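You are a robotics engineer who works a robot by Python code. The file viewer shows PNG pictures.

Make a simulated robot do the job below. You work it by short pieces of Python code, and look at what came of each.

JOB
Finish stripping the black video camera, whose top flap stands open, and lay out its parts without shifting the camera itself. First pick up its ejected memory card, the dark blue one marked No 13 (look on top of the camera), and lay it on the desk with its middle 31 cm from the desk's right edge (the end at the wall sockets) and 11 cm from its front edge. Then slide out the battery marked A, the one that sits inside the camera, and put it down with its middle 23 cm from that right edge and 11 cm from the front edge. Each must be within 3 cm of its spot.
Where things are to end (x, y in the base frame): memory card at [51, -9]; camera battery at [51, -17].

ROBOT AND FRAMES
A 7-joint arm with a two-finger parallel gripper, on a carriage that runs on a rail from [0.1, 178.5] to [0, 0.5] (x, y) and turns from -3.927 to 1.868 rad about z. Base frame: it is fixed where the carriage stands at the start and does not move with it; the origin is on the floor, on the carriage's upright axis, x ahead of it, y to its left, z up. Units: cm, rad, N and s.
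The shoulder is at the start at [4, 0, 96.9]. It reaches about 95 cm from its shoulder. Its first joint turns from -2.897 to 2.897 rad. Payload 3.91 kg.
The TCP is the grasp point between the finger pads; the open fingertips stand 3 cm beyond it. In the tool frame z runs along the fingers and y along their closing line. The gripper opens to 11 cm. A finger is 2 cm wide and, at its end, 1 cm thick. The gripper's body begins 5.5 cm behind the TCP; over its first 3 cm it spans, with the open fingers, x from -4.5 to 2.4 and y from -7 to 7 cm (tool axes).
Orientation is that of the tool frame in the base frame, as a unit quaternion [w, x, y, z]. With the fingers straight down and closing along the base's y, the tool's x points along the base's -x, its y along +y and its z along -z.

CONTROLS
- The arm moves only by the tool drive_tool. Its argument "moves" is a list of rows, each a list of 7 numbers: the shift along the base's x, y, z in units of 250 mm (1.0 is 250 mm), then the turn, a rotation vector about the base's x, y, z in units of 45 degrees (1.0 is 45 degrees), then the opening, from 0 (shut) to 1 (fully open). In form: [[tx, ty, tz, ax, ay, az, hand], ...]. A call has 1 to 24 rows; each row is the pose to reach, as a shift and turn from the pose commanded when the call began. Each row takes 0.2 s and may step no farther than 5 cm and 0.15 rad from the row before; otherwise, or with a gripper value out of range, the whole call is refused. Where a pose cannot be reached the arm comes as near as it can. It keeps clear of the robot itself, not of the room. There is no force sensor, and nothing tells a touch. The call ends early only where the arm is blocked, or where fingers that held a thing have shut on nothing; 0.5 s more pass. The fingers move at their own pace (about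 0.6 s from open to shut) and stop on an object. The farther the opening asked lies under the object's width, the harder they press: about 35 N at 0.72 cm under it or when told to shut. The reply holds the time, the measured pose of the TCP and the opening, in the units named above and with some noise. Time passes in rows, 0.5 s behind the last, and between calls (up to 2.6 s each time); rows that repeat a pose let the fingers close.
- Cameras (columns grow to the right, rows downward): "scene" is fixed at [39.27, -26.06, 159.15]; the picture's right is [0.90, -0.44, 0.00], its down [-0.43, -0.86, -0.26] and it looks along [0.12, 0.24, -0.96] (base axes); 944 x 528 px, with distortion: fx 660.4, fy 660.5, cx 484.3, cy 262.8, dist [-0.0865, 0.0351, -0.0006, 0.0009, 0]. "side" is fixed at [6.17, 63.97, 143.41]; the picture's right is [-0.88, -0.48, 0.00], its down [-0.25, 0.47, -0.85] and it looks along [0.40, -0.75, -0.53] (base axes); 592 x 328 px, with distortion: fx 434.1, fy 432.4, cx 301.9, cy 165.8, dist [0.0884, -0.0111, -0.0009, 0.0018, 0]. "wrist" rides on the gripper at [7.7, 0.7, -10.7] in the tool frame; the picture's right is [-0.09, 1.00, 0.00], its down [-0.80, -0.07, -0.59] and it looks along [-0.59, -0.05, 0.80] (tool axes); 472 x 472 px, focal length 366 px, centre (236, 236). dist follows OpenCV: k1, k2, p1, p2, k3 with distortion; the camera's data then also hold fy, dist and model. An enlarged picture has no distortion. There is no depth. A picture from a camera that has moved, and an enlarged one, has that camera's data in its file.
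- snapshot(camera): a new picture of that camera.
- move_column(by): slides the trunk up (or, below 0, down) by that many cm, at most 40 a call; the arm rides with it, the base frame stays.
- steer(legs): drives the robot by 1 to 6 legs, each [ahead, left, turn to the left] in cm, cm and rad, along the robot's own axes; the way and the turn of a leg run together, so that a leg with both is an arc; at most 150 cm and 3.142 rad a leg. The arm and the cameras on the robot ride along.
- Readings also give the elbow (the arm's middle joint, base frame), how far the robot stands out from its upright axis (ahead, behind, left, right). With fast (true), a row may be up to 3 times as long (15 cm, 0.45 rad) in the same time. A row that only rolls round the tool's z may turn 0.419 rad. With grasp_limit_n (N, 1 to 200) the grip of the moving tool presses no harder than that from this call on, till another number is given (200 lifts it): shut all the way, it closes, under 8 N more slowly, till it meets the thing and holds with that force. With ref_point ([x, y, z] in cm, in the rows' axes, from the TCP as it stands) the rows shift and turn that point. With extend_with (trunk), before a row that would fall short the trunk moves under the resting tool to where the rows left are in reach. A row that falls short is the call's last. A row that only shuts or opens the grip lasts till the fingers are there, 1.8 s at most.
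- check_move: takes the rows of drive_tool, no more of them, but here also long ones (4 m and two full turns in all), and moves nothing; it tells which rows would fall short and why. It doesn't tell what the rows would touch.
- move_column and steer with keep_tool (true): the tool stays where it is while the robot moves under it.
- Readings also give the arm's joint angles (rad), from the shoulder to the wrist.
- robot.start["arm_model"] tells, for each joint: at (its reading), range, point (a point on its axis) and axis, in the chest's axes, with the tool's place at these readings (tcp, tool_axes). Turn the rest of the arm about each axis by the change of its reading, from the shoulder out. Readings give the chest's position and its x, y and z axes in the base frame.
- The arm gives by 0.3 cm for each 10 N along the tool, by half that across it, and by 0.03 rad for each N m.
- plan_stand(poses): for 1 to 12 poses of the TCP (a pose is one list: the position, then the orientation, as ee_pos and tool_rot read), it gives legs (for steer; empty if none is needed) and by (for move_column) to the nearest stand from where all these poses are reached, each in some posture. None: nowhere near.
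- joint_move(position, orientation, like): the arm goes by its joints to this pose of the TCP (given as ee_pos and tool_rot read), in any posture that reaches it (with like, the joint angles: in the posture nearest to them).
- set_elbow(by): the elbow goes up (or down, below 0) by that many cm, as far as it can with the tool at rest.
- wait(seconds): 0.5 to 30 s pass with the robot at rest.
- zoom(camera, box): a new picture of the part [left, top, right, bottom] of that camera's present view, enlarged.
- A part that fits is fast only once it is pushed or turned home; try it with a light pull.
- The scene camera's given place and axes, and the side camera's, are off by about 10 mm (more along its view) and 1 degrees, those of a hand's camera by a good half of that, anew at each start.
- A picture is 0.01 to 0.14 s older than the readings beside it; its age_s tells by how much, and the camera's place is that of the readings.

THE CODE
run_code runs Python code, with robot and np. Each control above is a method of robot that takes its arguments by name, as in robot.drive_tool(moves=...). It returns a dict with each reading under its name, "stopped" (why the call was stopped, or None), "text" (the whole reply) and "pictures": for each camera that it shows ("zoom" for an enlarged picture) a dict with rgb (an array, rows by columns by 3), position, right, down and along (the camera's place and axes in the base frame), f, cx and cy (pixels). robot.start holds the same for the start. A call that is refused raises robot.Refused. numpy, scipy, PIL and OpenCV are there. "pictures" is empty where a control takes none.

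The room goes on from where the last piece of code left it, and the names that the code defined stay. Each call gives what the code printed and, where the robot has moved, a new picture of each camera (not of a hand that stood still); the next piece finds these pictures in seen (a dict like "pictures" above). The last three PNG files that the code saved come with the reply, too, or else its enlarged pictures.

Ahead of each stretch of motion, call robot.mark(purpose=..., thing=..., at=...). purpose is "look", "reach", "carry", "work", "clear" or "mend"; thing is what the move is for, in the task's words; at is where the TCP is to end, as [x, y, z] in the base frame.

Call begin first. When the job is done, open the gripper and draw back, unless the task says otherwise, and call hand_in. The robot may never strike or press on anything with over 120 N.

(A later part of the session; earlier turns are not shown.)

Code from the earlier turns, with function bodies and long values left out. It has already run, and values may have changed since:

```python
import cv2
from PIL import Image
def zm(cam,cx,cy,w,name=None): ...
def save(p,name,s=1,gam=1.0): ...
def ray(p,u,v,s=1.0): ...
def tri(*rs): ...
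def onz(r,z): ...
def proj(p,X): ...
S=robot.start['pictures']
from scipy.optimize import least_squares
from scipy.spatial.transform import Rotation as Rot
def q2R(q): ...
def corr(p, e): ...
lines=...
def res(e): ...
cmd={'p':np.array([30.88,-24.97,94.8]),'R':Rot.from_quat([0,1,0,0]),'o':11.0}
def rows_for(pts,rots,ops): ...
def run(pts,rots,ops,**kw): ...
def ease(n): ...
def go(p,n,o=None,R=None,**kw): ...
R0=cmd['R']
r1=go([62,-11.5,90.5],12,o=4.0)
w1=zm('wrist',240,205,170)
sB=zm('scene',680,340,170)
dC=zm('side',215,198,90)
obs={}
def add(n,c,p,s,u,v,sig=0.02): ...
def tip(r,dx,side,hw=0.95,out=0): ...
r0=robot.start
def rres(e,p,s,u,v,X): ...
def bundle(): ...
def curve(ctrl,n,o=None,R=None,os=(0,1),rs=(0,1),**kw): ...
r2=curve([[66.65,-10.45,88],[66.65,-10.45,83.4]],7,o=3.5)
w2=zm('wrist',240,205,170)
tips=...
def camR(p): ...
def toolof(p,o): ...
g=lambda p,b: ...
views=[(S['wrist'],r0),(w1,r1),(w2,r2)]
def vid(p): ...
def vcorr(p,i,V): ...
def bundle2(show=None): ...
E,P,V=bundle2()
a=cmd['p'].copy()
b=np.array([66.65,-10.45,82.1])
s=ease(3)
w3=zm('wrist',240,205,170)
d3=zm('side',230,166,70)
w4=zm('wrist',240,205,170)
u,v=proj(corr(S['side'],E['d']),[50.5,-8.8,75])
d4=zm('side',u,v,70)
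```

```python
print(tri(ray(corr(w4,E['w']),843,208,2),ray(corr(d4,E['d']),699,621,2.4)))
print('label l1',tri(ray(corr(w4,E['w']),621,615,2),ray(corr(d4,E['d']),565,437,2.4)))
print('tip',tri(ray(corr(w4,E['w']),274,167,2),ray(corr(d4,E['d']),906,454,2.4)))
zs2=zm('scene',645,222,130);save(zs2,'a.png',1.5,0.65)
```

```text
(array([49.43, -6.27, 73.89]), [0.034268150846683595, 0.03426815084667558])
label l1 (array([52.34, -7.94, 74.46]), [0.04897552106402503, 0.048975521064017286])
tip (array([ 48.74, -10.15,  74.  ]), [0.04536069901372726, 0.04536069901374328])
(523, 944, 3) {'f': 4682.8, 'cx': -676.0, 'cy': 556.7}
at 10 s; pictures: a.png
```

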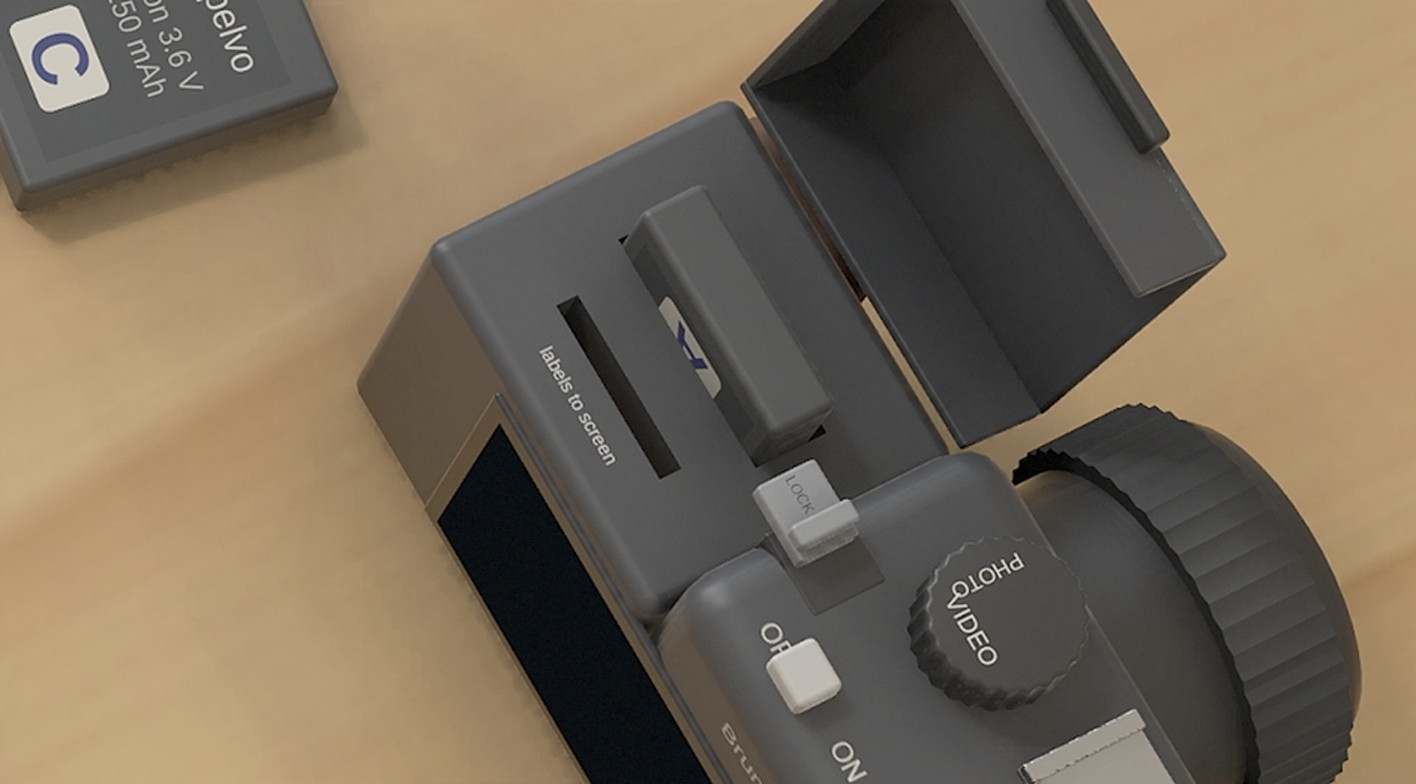

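```python
from scipy.special import comb
def bez(c,n):
    c=np.array(c,float);m=len(c)-1;t=np.linspace(0,1,400)[:,None]
    B=sum(comb(m,i)*t**i*(1-t)**(m-i)*c[i] for i in range(m+1))
    L=np.r_[0,np.cumsum(np.linalg.norm(np.diff(B,axis=0),axis=1))];L/=L[-1]
    return np.array([np.interp(ease(n),L,B[:,k]) for k in range(3)]).T
a=cmd['p'].copy();up=a+[0,0,2.5]
pts=bez([up,up+[0,0,10],[62,-10.4,91],[70.35,-10.45,92],[70.35,-10.45,88.5],[70.35,-10.45,84.4]],17)
w=np.array([.35,.75,1,1,1,1,1,1,1,1,1,.75,.35,0,0,0,0]);ang=np.cumsum(w)/w.sum()*np.pi/2
ops=np.interp(np.arange(17),[1,5],[3.4,1.8])
assert np.diff(np.r_[0,ang]).max()<.15 and all(p[2]>86.5 for p in pts if 64<p[0]<69.9)
robot.mark(purpose='clear',thing='memory card No 13',at=[float(x) for x in up])
run([a,a+[0,0,.1],a+[0,0,1.1],up],[R0]*4,[3.4]*4)
robot.mark(purpose='reach',thing='battery A',at=[70.35,-10.45,82.55])
r5=run(list(pts),[Rot.from_rotvec([0,0,-t])*R0 for t in ang],list(ops))
w5=zm('wrist',240,205,170); save(w5,'a.png',2.5,0.6)
d5=zm('side',226,164,70); save(d5,'b.png',2.4,0.65)
```

```text
None 11.1 [49.58, -8.77, 79.57] [-0.001, 0.001, 1.0, -0.001] 3.39 [0.159, 0.543, -0.04, 1.993, 0.035, 0.609, -0.22] cmd [49.6 -8.8 79.6]
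None 14.8 [70.37, -10.52, 84.4] [-0.002, 0.707, 0.707, -0.003] 1.86 [-0.026, 0.969, -0.375, 1.052, 0.33, 1.18, 1.246] cmd [ 70.35 -10.45  84.4 ]
(472, 472, 3) {'f': 1015.9, 'cx': 224.9, 'cy': 322.1}
(328, 592, 3) {'f': 3646.7, 'cx': 931.3, 'cy': 183.3}
at 15 s; pictures: scene, wrist, side, a.png, b.png
```

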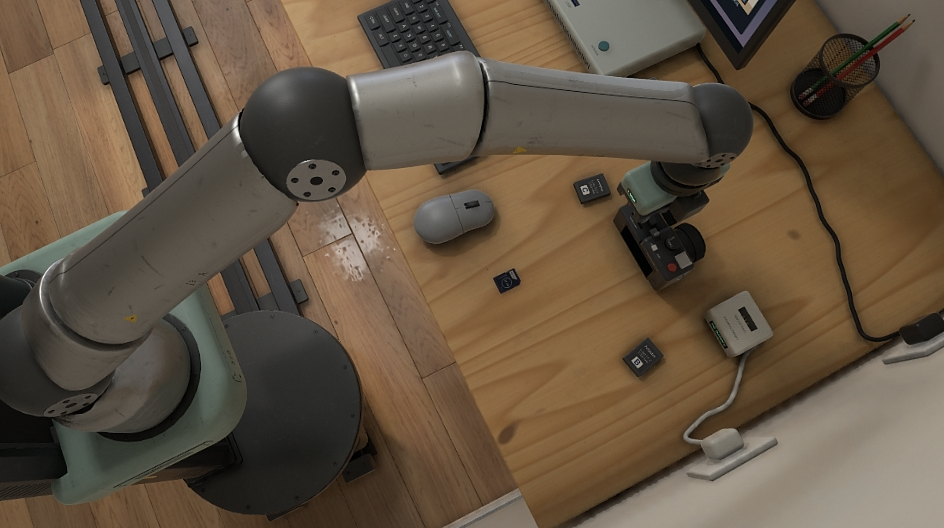

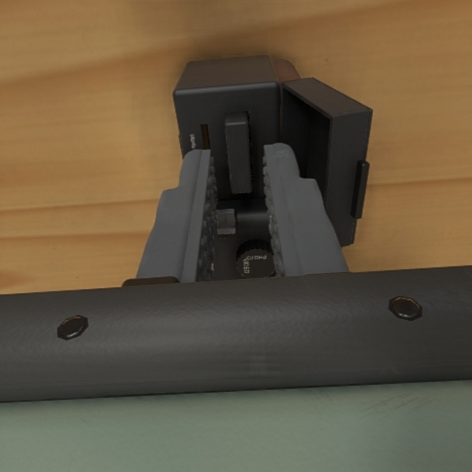

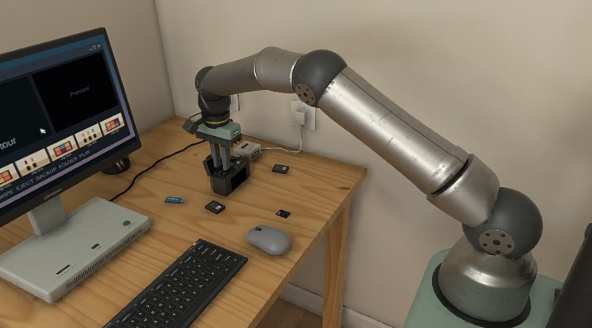

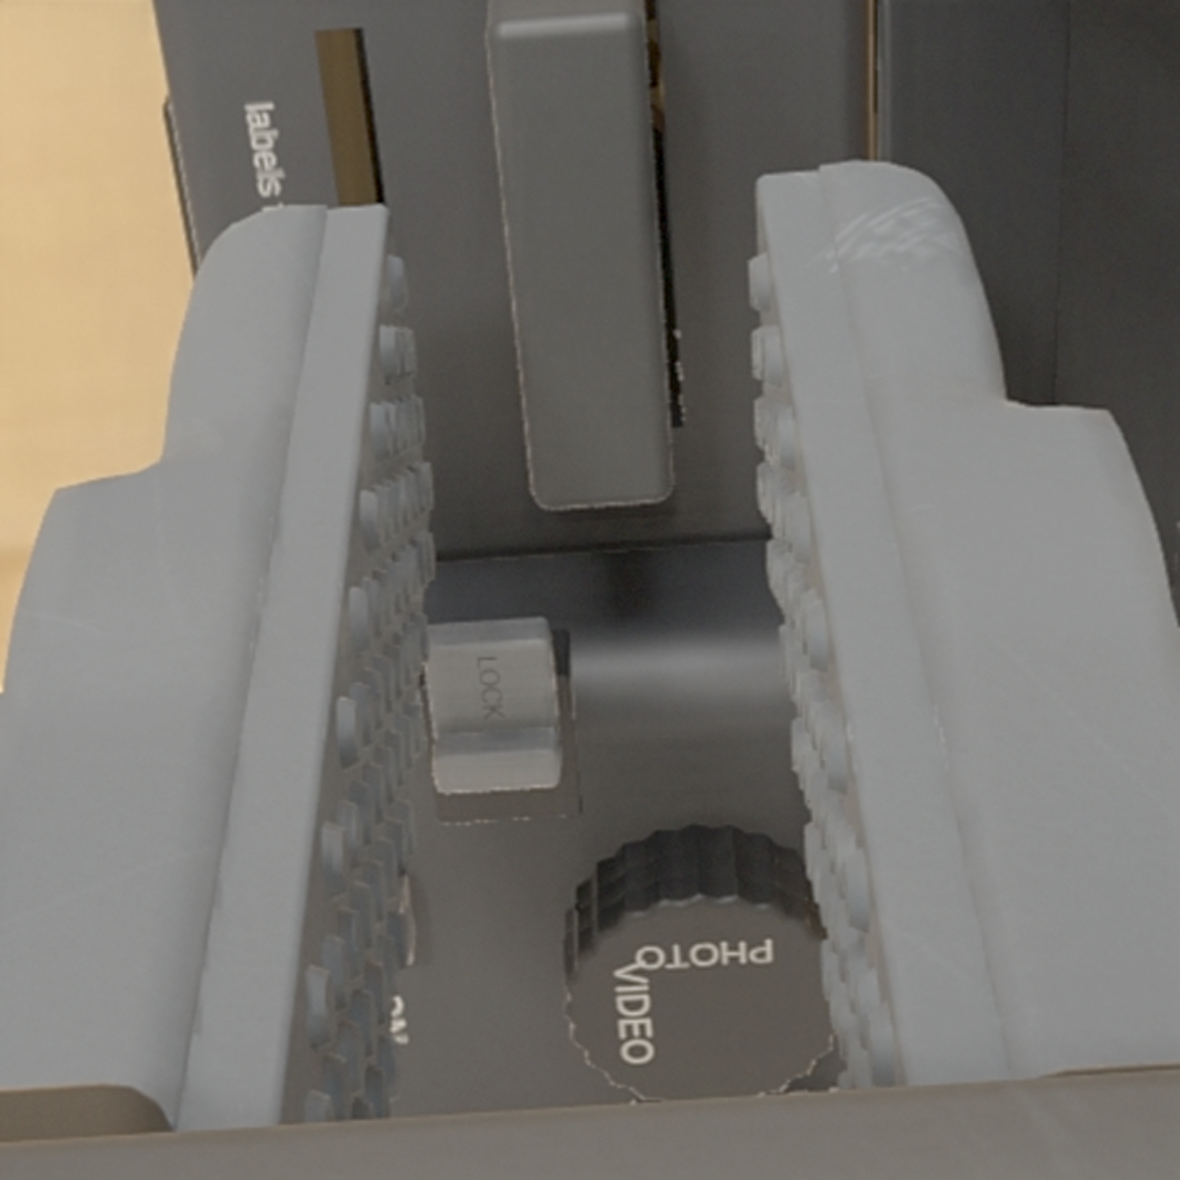

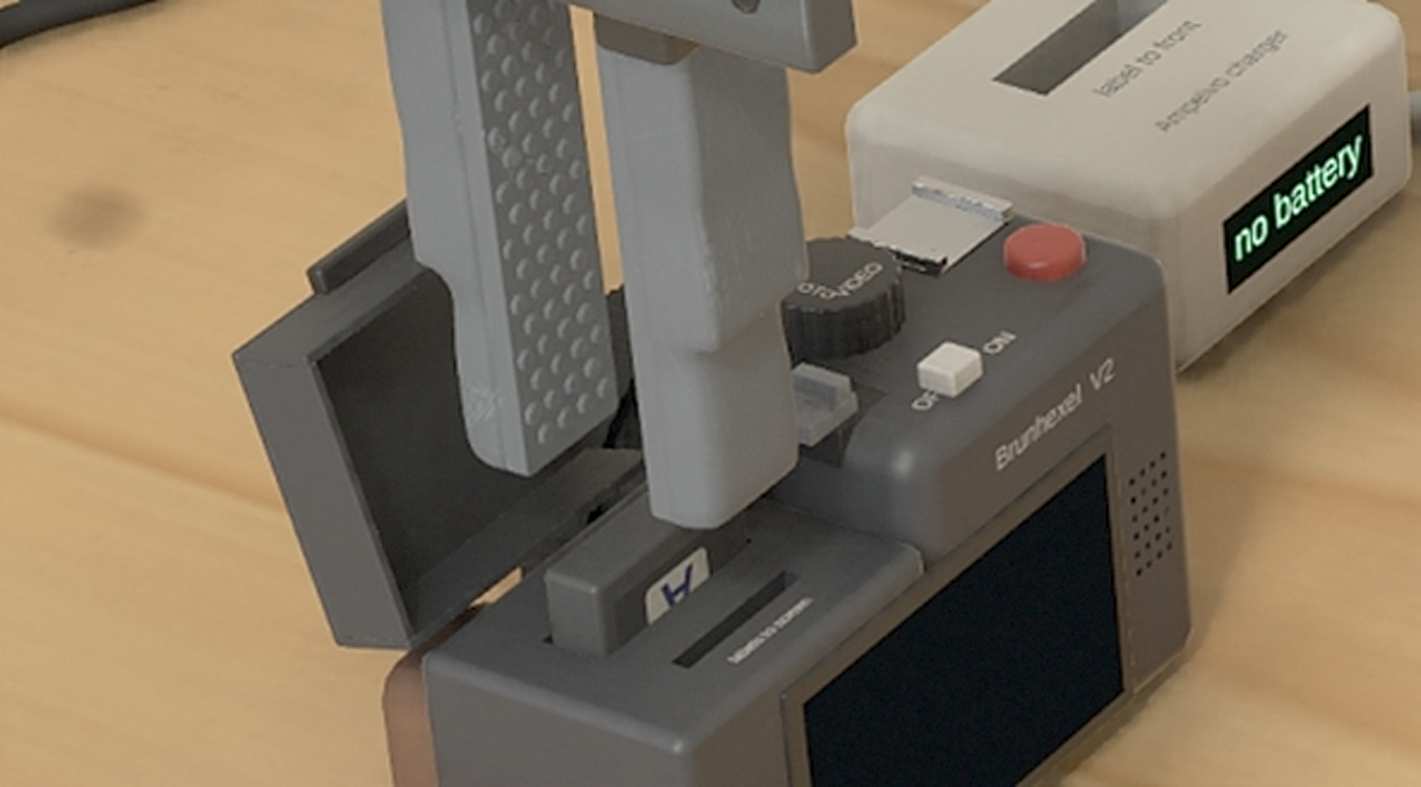

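```python
q=corr(w5,E['w']);T=toolof(w5,1.86);print(T)
B=np.array([onz(ray(q,u,v,2.5),80.42) for u,v in[(488,50),(531,480),(645,40),(674,475)]]);print(B,B.mean(0))
F=np.array([onz(ray(q,u,v,2.5),T['ee_pos'][2]-3) for u,v in[(388,204),(757,175)]]);print(F,F.mean(0))
print('tip tri',tri(ray(q,757,175,2.5),ray(corr(d5,E['d']),529,476,2.4)))
print('slot corner',tri(ray(q,315,31,2.5),ray(corr(d5,E['d']),687,668,2.4),ray(corr(zs2,E['s']),556,306,1.5)))
qc=corr(sB,E['s']);K=np.array([onz(ray(qc,u,v),74.75) for u,v in[(290,244),(379,347),(246,459),(155,357)]]);print(np.linalg.norm(K-np.roll(K,1,0),axis=1))
print('card',onz(ray(corr(S['scene'],E['s']),507.5,280.5),74.1))
```

```text
{'ee_pos': array([ 70.19, -10.55,  84.37]), 'tool_rot': [np.float64(-0.0009112455614134905), np.float64(0.7076426562422575), np.float64(0.7065660727066958), np.float64(-0.0023292912581434483)], 'opening': 1.86}
[[ 69.74  -9.15  80.42]
 [ 69.74 -11.89  80.42]
 [ 70.61  -9.17  80.42]
 [ 70.62 -11.93  80.42]] [ 70.18 -10.53  80.42]
[[69.17 -9.6  81.37]
 [71.16 -9.6  81.37]] [70.17 -9.6  81.37]
tip tri (array([71.22, -9.43, 81.53]), [0.11599318732135835, 0.11599318732136296])
slot corner (array([68.77, -9.21, 79.44]), [0.12977848607338008, 0.11576956890591254, 0.046757410662997184])
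[4.35 3.16 4.26 3.15]
card [51.12 -8.86 74.1 ]
at 15 s; pictures: none, as the robot has not moved
```

```python
Rb=cmd['R']
robot.mark(purpose='reach',thing='battery A',at=[70.35,-10.45,82.55])
a=cmd['p'].copy();b=np.array([70.35,-10.45,82.55])
r6=run([a+(b-a)*t for t in ease(4)]+[b],[Rb]*5,[1.8]*4+[0],grasp_limit_n=18)
w6=zm('wrist',240,170,190); d6=zm('side',226,170,80); save(d6,'a.png',2,0.65)
if 0.55<r6['opening']<1.1 and not r6['stopped']:
    robot.mark(purpose='work',thing='battery A',at=[70.35,-10.45,87.5])
    r7=go([70.35,-10.45,83.25],3)
    w7=zm('wrist',240,170,190); save(w7,'c.png',2,0.6)
    d7=zm('side',226,170,80); save(d7,'b.png',2,0.65)
```

```text
None 16.8 [70.41, -10.43, 82.49] [0.001, 0.707, 0.707, -0.002] 0.82 [-0.026, 0.986, -0.37, 1.073, 0.333, 1.136, 1.241] cmd [ 70.35 -10.45  82.55]
(472, 472, 3) {'f': 909.0, 'cx': 226.1, 'cy': 400.0}
(328, 592, 3) {'f': 3158.3, 'cx': 846.2, 'cy': 137.0}
None 17.8 [70.22, -10.45, 83.31] [0.001, 0.707, 0.707, -0.002] 0.94 [-0.026, 0.977, -0.372, 1.07, 0.332, 1.148, 1.243] cmd [ 70.35 -10.45  83.25]
(472, 472, 3) {'f': 909.0, 'cx': 226.1, 'cy': 400.0}
(328, 592, 3) {'f': 3158.3, 'cx': 846.2, 'cy': 137.0}
at 18 s; pictures: scene, wrist, side, a.png, c.png, b.png
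```

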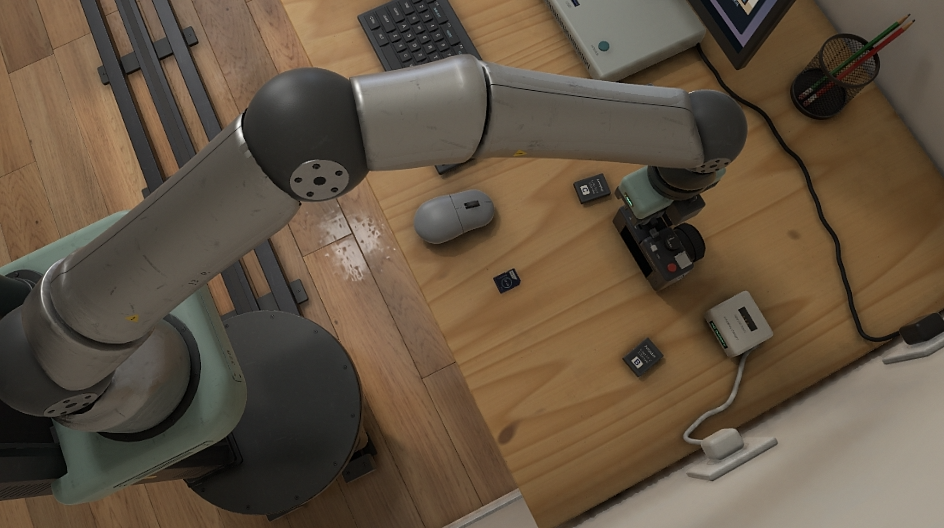

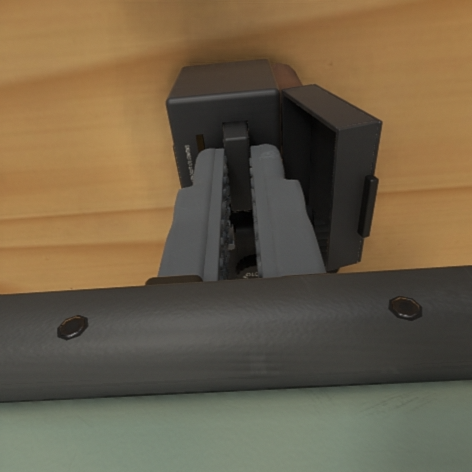

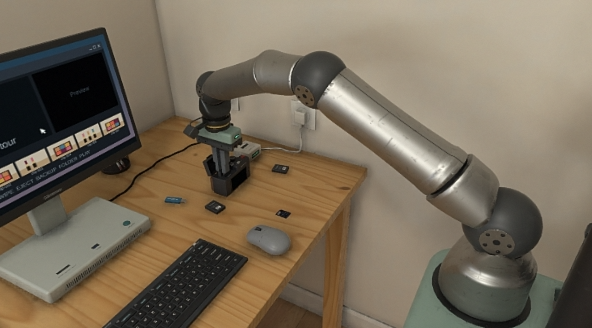

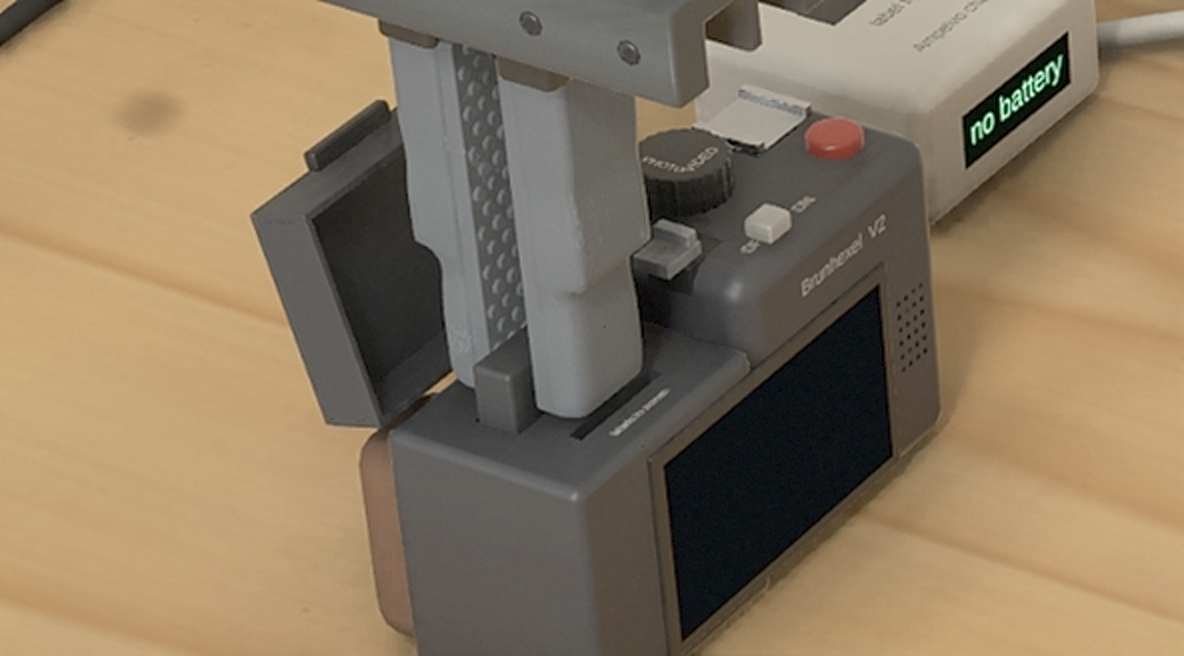

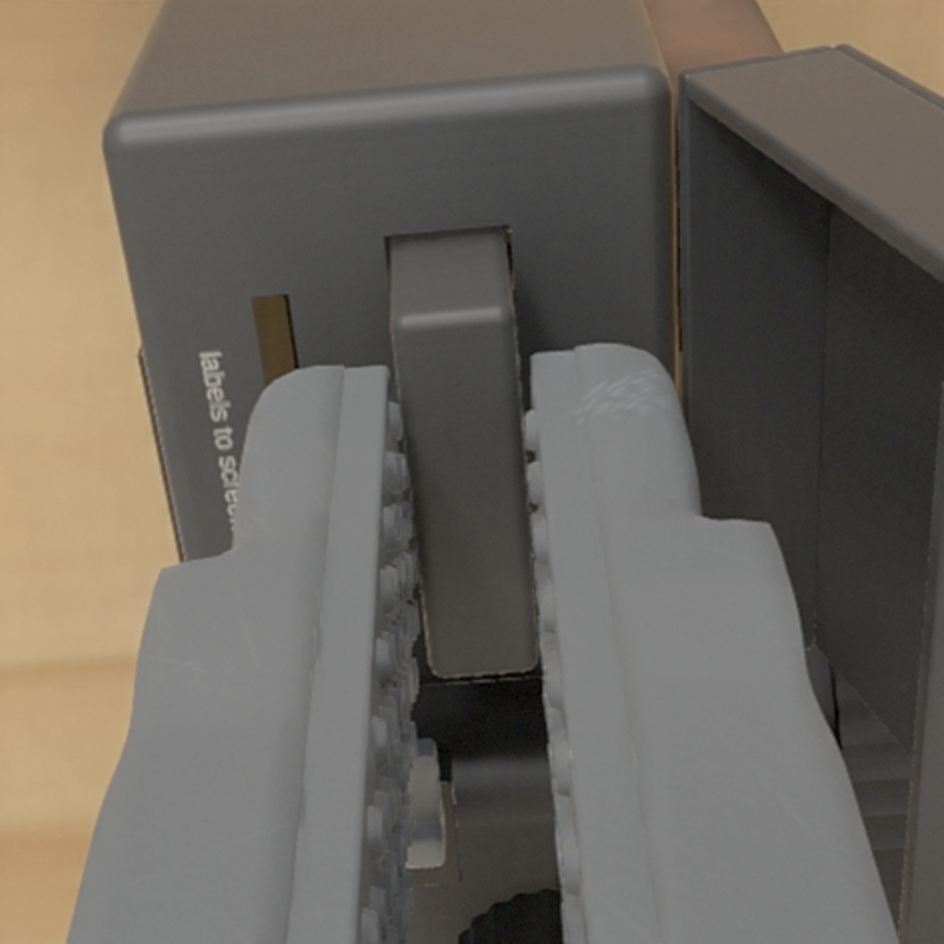

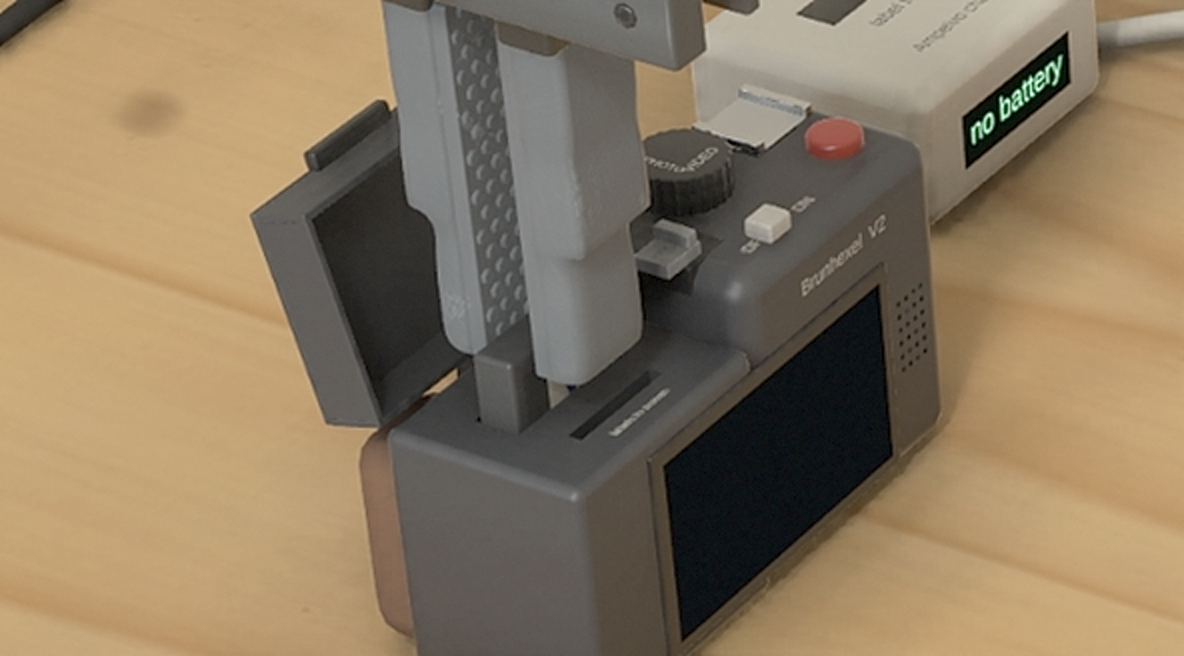

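```python
print(r6['text']);print(r7['text']);print(cmd)
def gm(p,b,s): 
    im=((p['rgb'][b[1]:b[3],b[0]:b[2]]/255.)**.55*255).astype(np.uint8);return cv2.resize(im,None,fx=s,fy=s,interpolation=cv2.INTER_CUBIC)
w8=zm('wrist',240,170,190); d8=zm('side',226,170,80)
Image.fromarray(np.hstack([gm(p,[140,90,340,400],2.6) for p in(w6,w7,w8)])).save('a.png')
Image.fromarray(np.hstack([gm(p,[200,110,330,240],4) for p in(d6,d7,d8)])).save('b.png')
```

```text
time_s: 16.8
ee_pos: [70.41, -10.43, 82.49]
tool_rot: [0.001, 0.707, 0.707, -0.002]
opening: 0.82
joint angles: [-0.026, 0.986, -0.37, 1.073, 0.333, 1.136, 1.241]
elbow: [37.65, -0.26, 114.75]
joints allow a turn about the tool's z of: [1.92, -4.712]
trunk travel left (down, up): [-41.4, 17.6]
robot x, y, heading: [-0.3, 0.19, 0.002]
stands out: [76.0, 20.9, 199.5, 20.9]
chest position: [0.03, 0.08, 96.99]
chest axes: [[1.0, 0.0, 0.0], [0.0, 1.0, 0.0], [0.0, 0.0, 1.0]]
time_s: 17.8
ee_pos: [70.22, -10.45, 83.31]
tool_rot: [0.001, 0.707, 0.707, -0.002]
opening: 0.94
joint angles: [-0.026, 0.977, -0.372, 1.07, 0.332, 1.148, 1.243]
elbow: [37.41, -0.54, 115.46]
joints allow a turn about the tool's z of: [1.92, -4.712]
trunk travel left (down, up): [-41.4, 17.6]
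robot x, y, heading: [-0.3, 0.19, 0.002]
stands out: [75.9, 20.9, 199.5, 20.9]
chest position: [0.03, 0.08, 96.99]
chest axes: [[1.0, 0.0, 0.0], [0.0, 1.0, 0.0], [0.0, 0.0, 1.0]]
{'p': array([ 70.35, -10.45,  83.25]), 'R': Rotation.from_matrix(array([[-0.,  1.,  0.],
                            [ 1.,  0.,  0.],
                            [ 0.,  0., -1.]])), 'o': np.float64(0.0)}
(472, 472, 3) {'f': 909.0, 'cx': 226.1, 'cy': 400.0}
(328, 592, 3) {'f': 3158.3, 'cx': 846.2, 'cy': 137.0}
at 18 s; pictures: a.png, b.png
```

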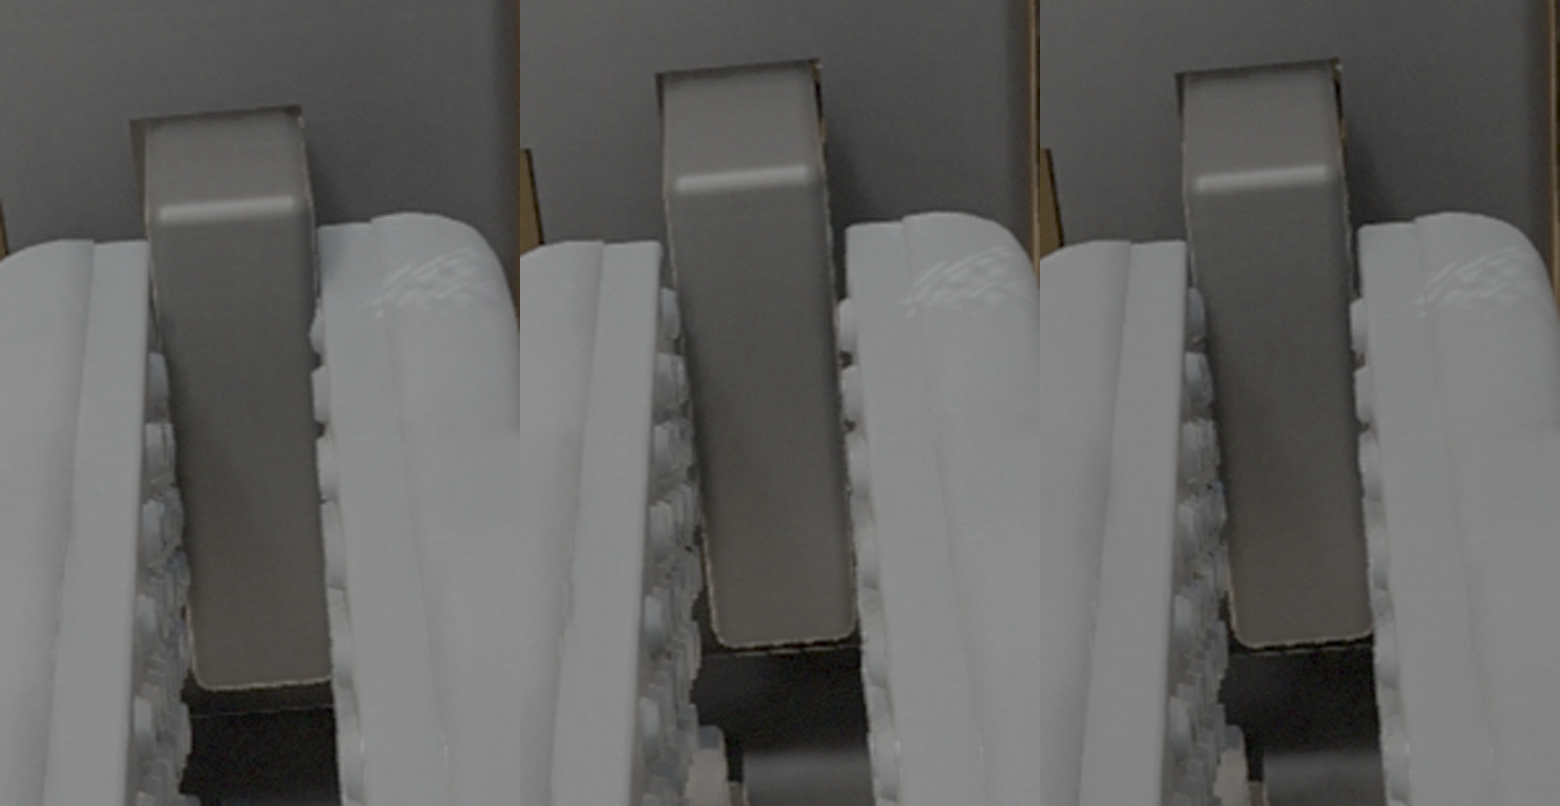

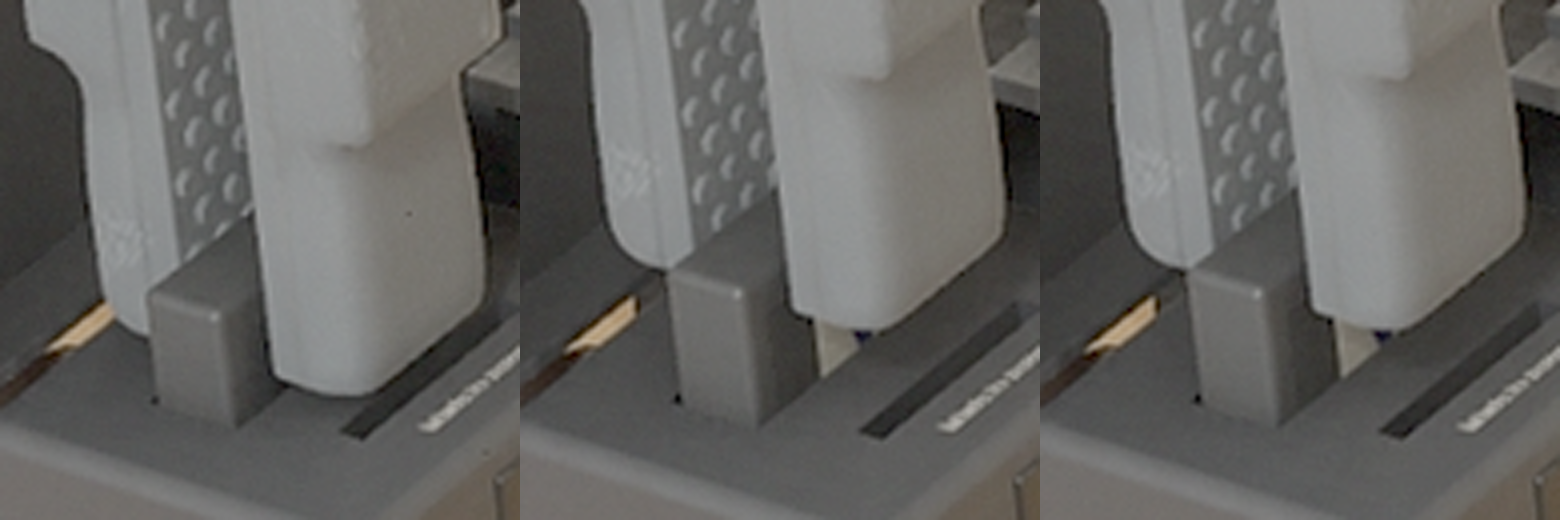

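```python
ws=[zm('wrist',240,170,190) for i in range(3)]; d9=zm('side',226,170,80)
Image.fromarray(np.hstack([gm(p,[140,90,340,400],2.6) for p in ws])).save('a.png')
def sh(a,b,box):
    A=g(a,box);B_=g(b,box);M=np.eye(2,3,dtype=np.float32)
    cc,M=cv2.findTransformECC(A,B_,M,cv2.MOTION_TRANSLATION,(3,100,1e-6),None,5);return M[:,2]
for p in [w7,w8]+ws: print('L',sh(w6,p,[60,270,130,340]),'R',sh(w6,p,[330,240,410,320]))
print('camera',sh(d6,d9,[300,180,480,320]),sh(d6,d9,[110,80,190,220]))
d9b=zm('side',222,172,40);save(d9b,'b.png',2,0.6)
```

```text
(472, 472, 3) {'f': 909.0, 'cx': 226.1, 'cy': 400.0}
(472, 472, 3) {'f': 909.0, 'cx': 226.1, 'cy': 400.0}
(472, 472, 3) {'f': 909.0, 'cx': 226.1, 'cy': 400.0}
(328, 592, 3) {'f': 3158.3, 'cx': 846.2, 'cy': 137.0}
L [-2.1  -2.41] R [ 5.32 -0.48]
L [ 1.9  -2.13] R [ 1.67 -0.11]
L [ 1.81 -2.07] R [ 1.67 -0.12]
L [ 1.93 -2.03] R [ 1.66 -0.12]
L [ 1.87 -2.12] R [ 1.67 -0.12]
camera [-0.04 -0.08] [-0.05 -0.01]
(328, 592, 3) {'f': 6184.0, 'cx': 1431.3, 'cy': 82.5}
at 18 s; pictures: a.png, b.png
```

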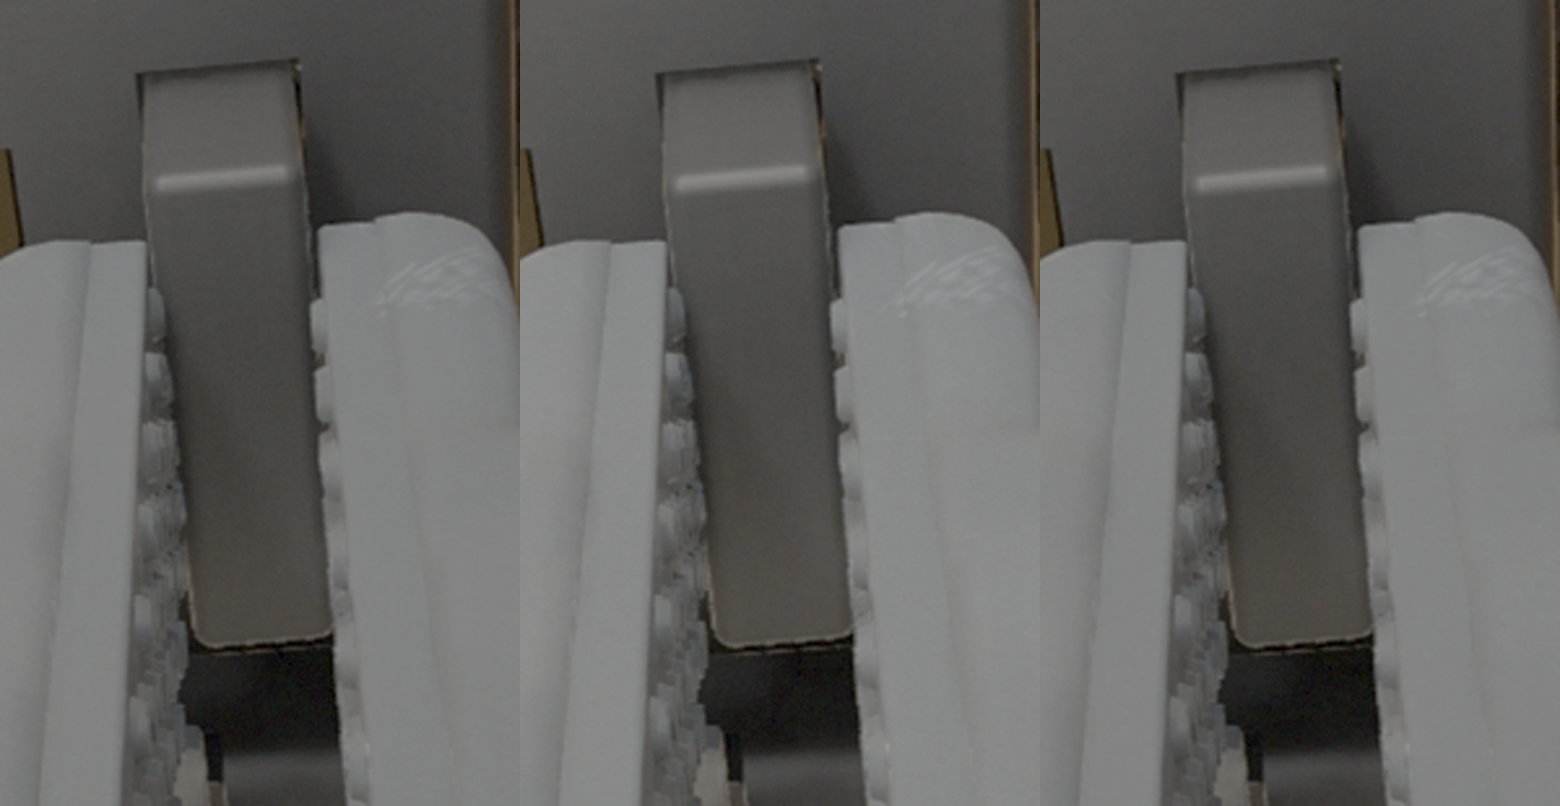

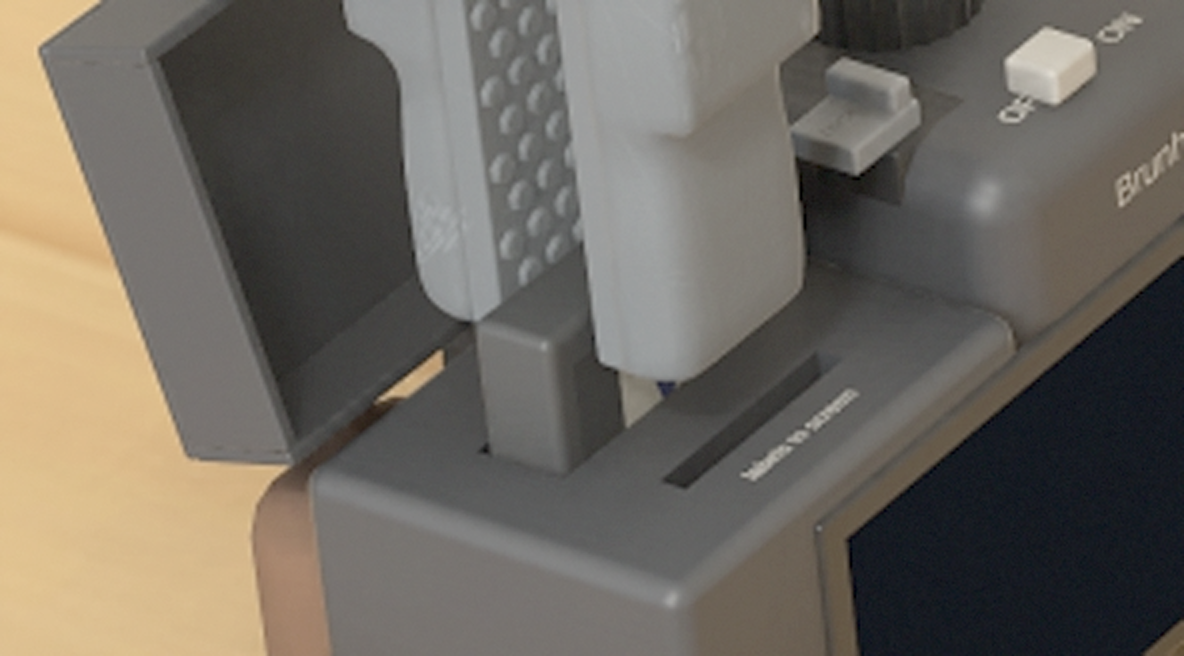

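```python
robot.mark(purpose='mend',thing='battery A',at=[70.31,-10.45,82.6])
a=cmd['p'].copy();b=np.array([70.31,-10.45,82.6])
r8=run([a,(a+b)/2,b,b],[Rb]*4,[1.6,1.6,1.6,0],grasp_limit_n=200)
w10=zm('wrist',240,170,190); d10=zm('side',226,170,80); save(w10,'a.png',2,0.6); save(d10,'b.png',2,0.65)
```

```text
None 20.2 [70.28, -10.48, 82.62] [0.001, 0.707, 0.707, -0.002] 0.8 [-0.026, 0.986, -0.37, 1.073, 0.333, 1.138, 1.241] cmd [ 70.31 -10.45  82.6 ]
(472, 472, 3) {'f': 909.0, 'cx': 226.1, 'cy': 400.0}
(328, 592, 3) {'f': 3158.3, 'cx': 846.2, 'cy': 137.0}
at 20 s; pictures: scene, wrist, side, a.png, b.png
```

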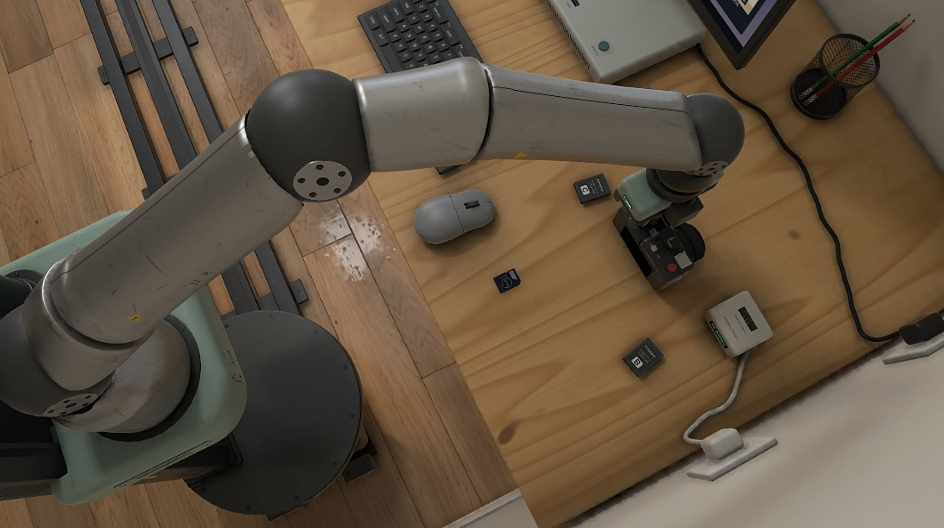

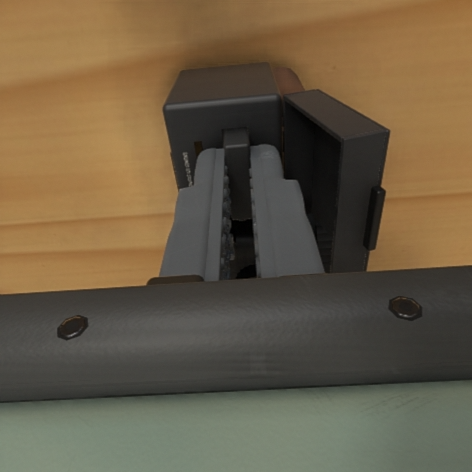

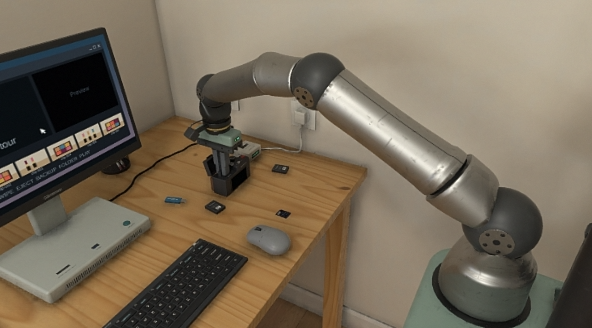

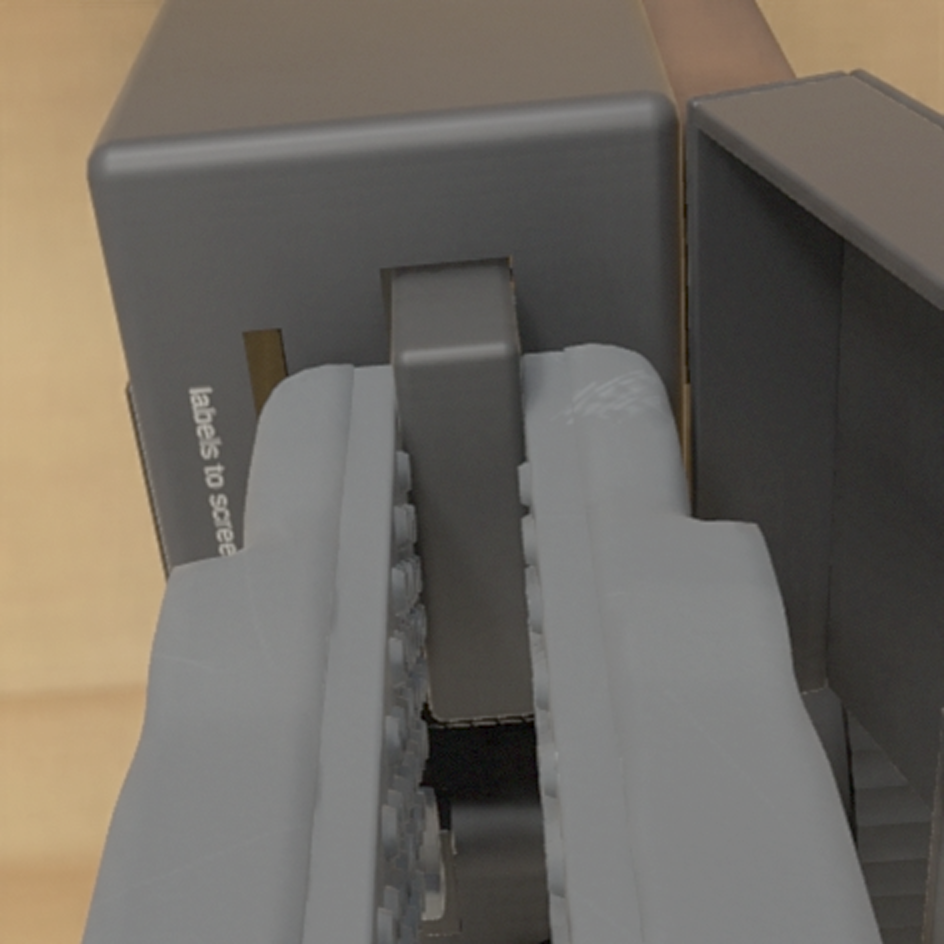

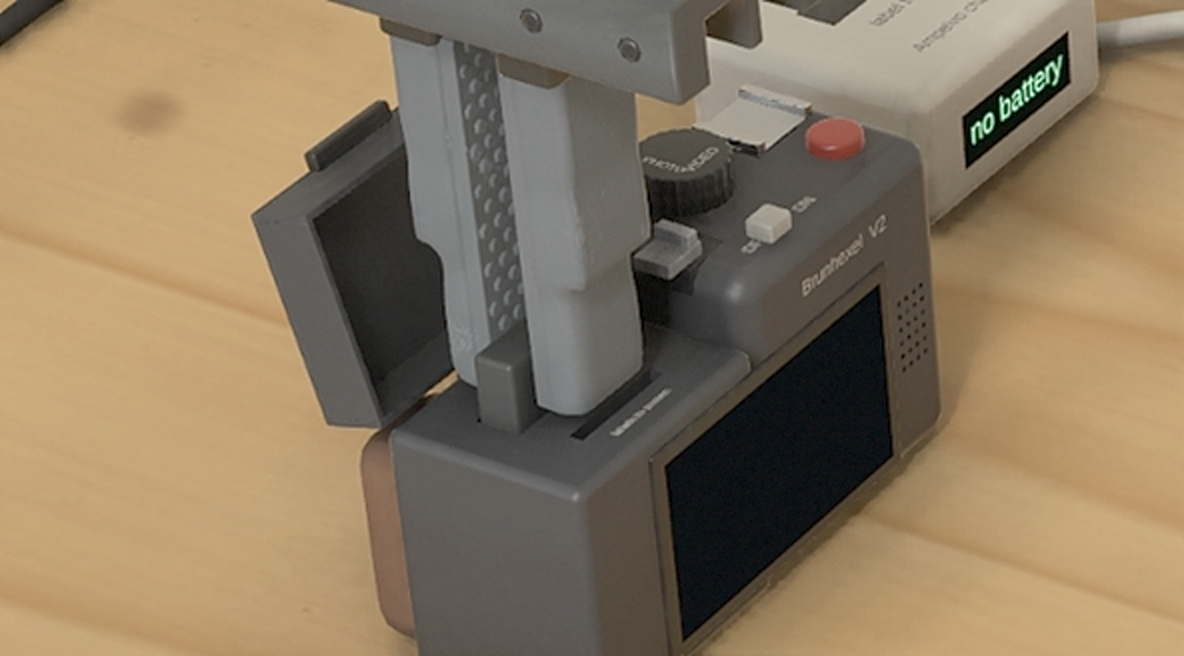

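```python
robot.mark(purpose='work',thing='battery A',at=[70.35,-10.45,86.8])
r9=go([70.35,-10.45,83.6],4)
w11=zm('wrist',240,170,190); d11=zm('side',226,170,80)
cs=sh(d6,d11,[300,215,480,320]);bs=sh(w10,w11,[196,160,260,200]);print('camera',cs,'battery',bs)
if np.abs(cs).max()<1.5 and np.abs(bs).max()<3 and r9['opening']>0.6:
    r10=go([70.35,-10.45,86.8],8)
    w11=zm('wrist',240,170,190); d11=zm('side',226,170,80)
    print('camera',sh(d6,d11,[300,215,480,320]),'battery',sh(w10,w11,[196,160,260,200]))
save(w11,'a.png',2,0.6); save(d11,'b.png',2,0.65)
```

```text
None 21.3 [70.27, -10.51, 83.5] [0.001, 0.707, 0.707, -0.002] 0.77 [-0.026, 0.974, -0.372, 1.068, 0.33, 1.154, 1.244] cmd [ 70.35 -10.45  83.6 ]
(472, 472, 3) {'f': 909.0, 'cx': 226.1, 'cy': 400.0}
(328, 592, 3) {'f': 3158.3, 'cx': 846.2, 'cy': 137.0}
camera [ 0.39 -0.05] battery [-0.02 -0.1 ]
None 23.1 [70.25, -10.5, 86.79] [0.001, 0.707, 0.707, -0.002] 0.77 [-0.026, 0.939, -0.379, 1.042, 0.319, 1.215, 1.251] cmd [ 70.35 -10.45  86.8 ]
(472, 472, 3) {'f': 909.0, 'cx': 226.1, 'cy': 400.0}
(328, 592, 3) {'f': 3158.3, 'cx': 846.2, 'cy': 137.0}
camera [0.4  0.01] battery [ 0.29 -0.22]
at 23 s; pictures: scene, wrist, side, a.png, b.png
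```

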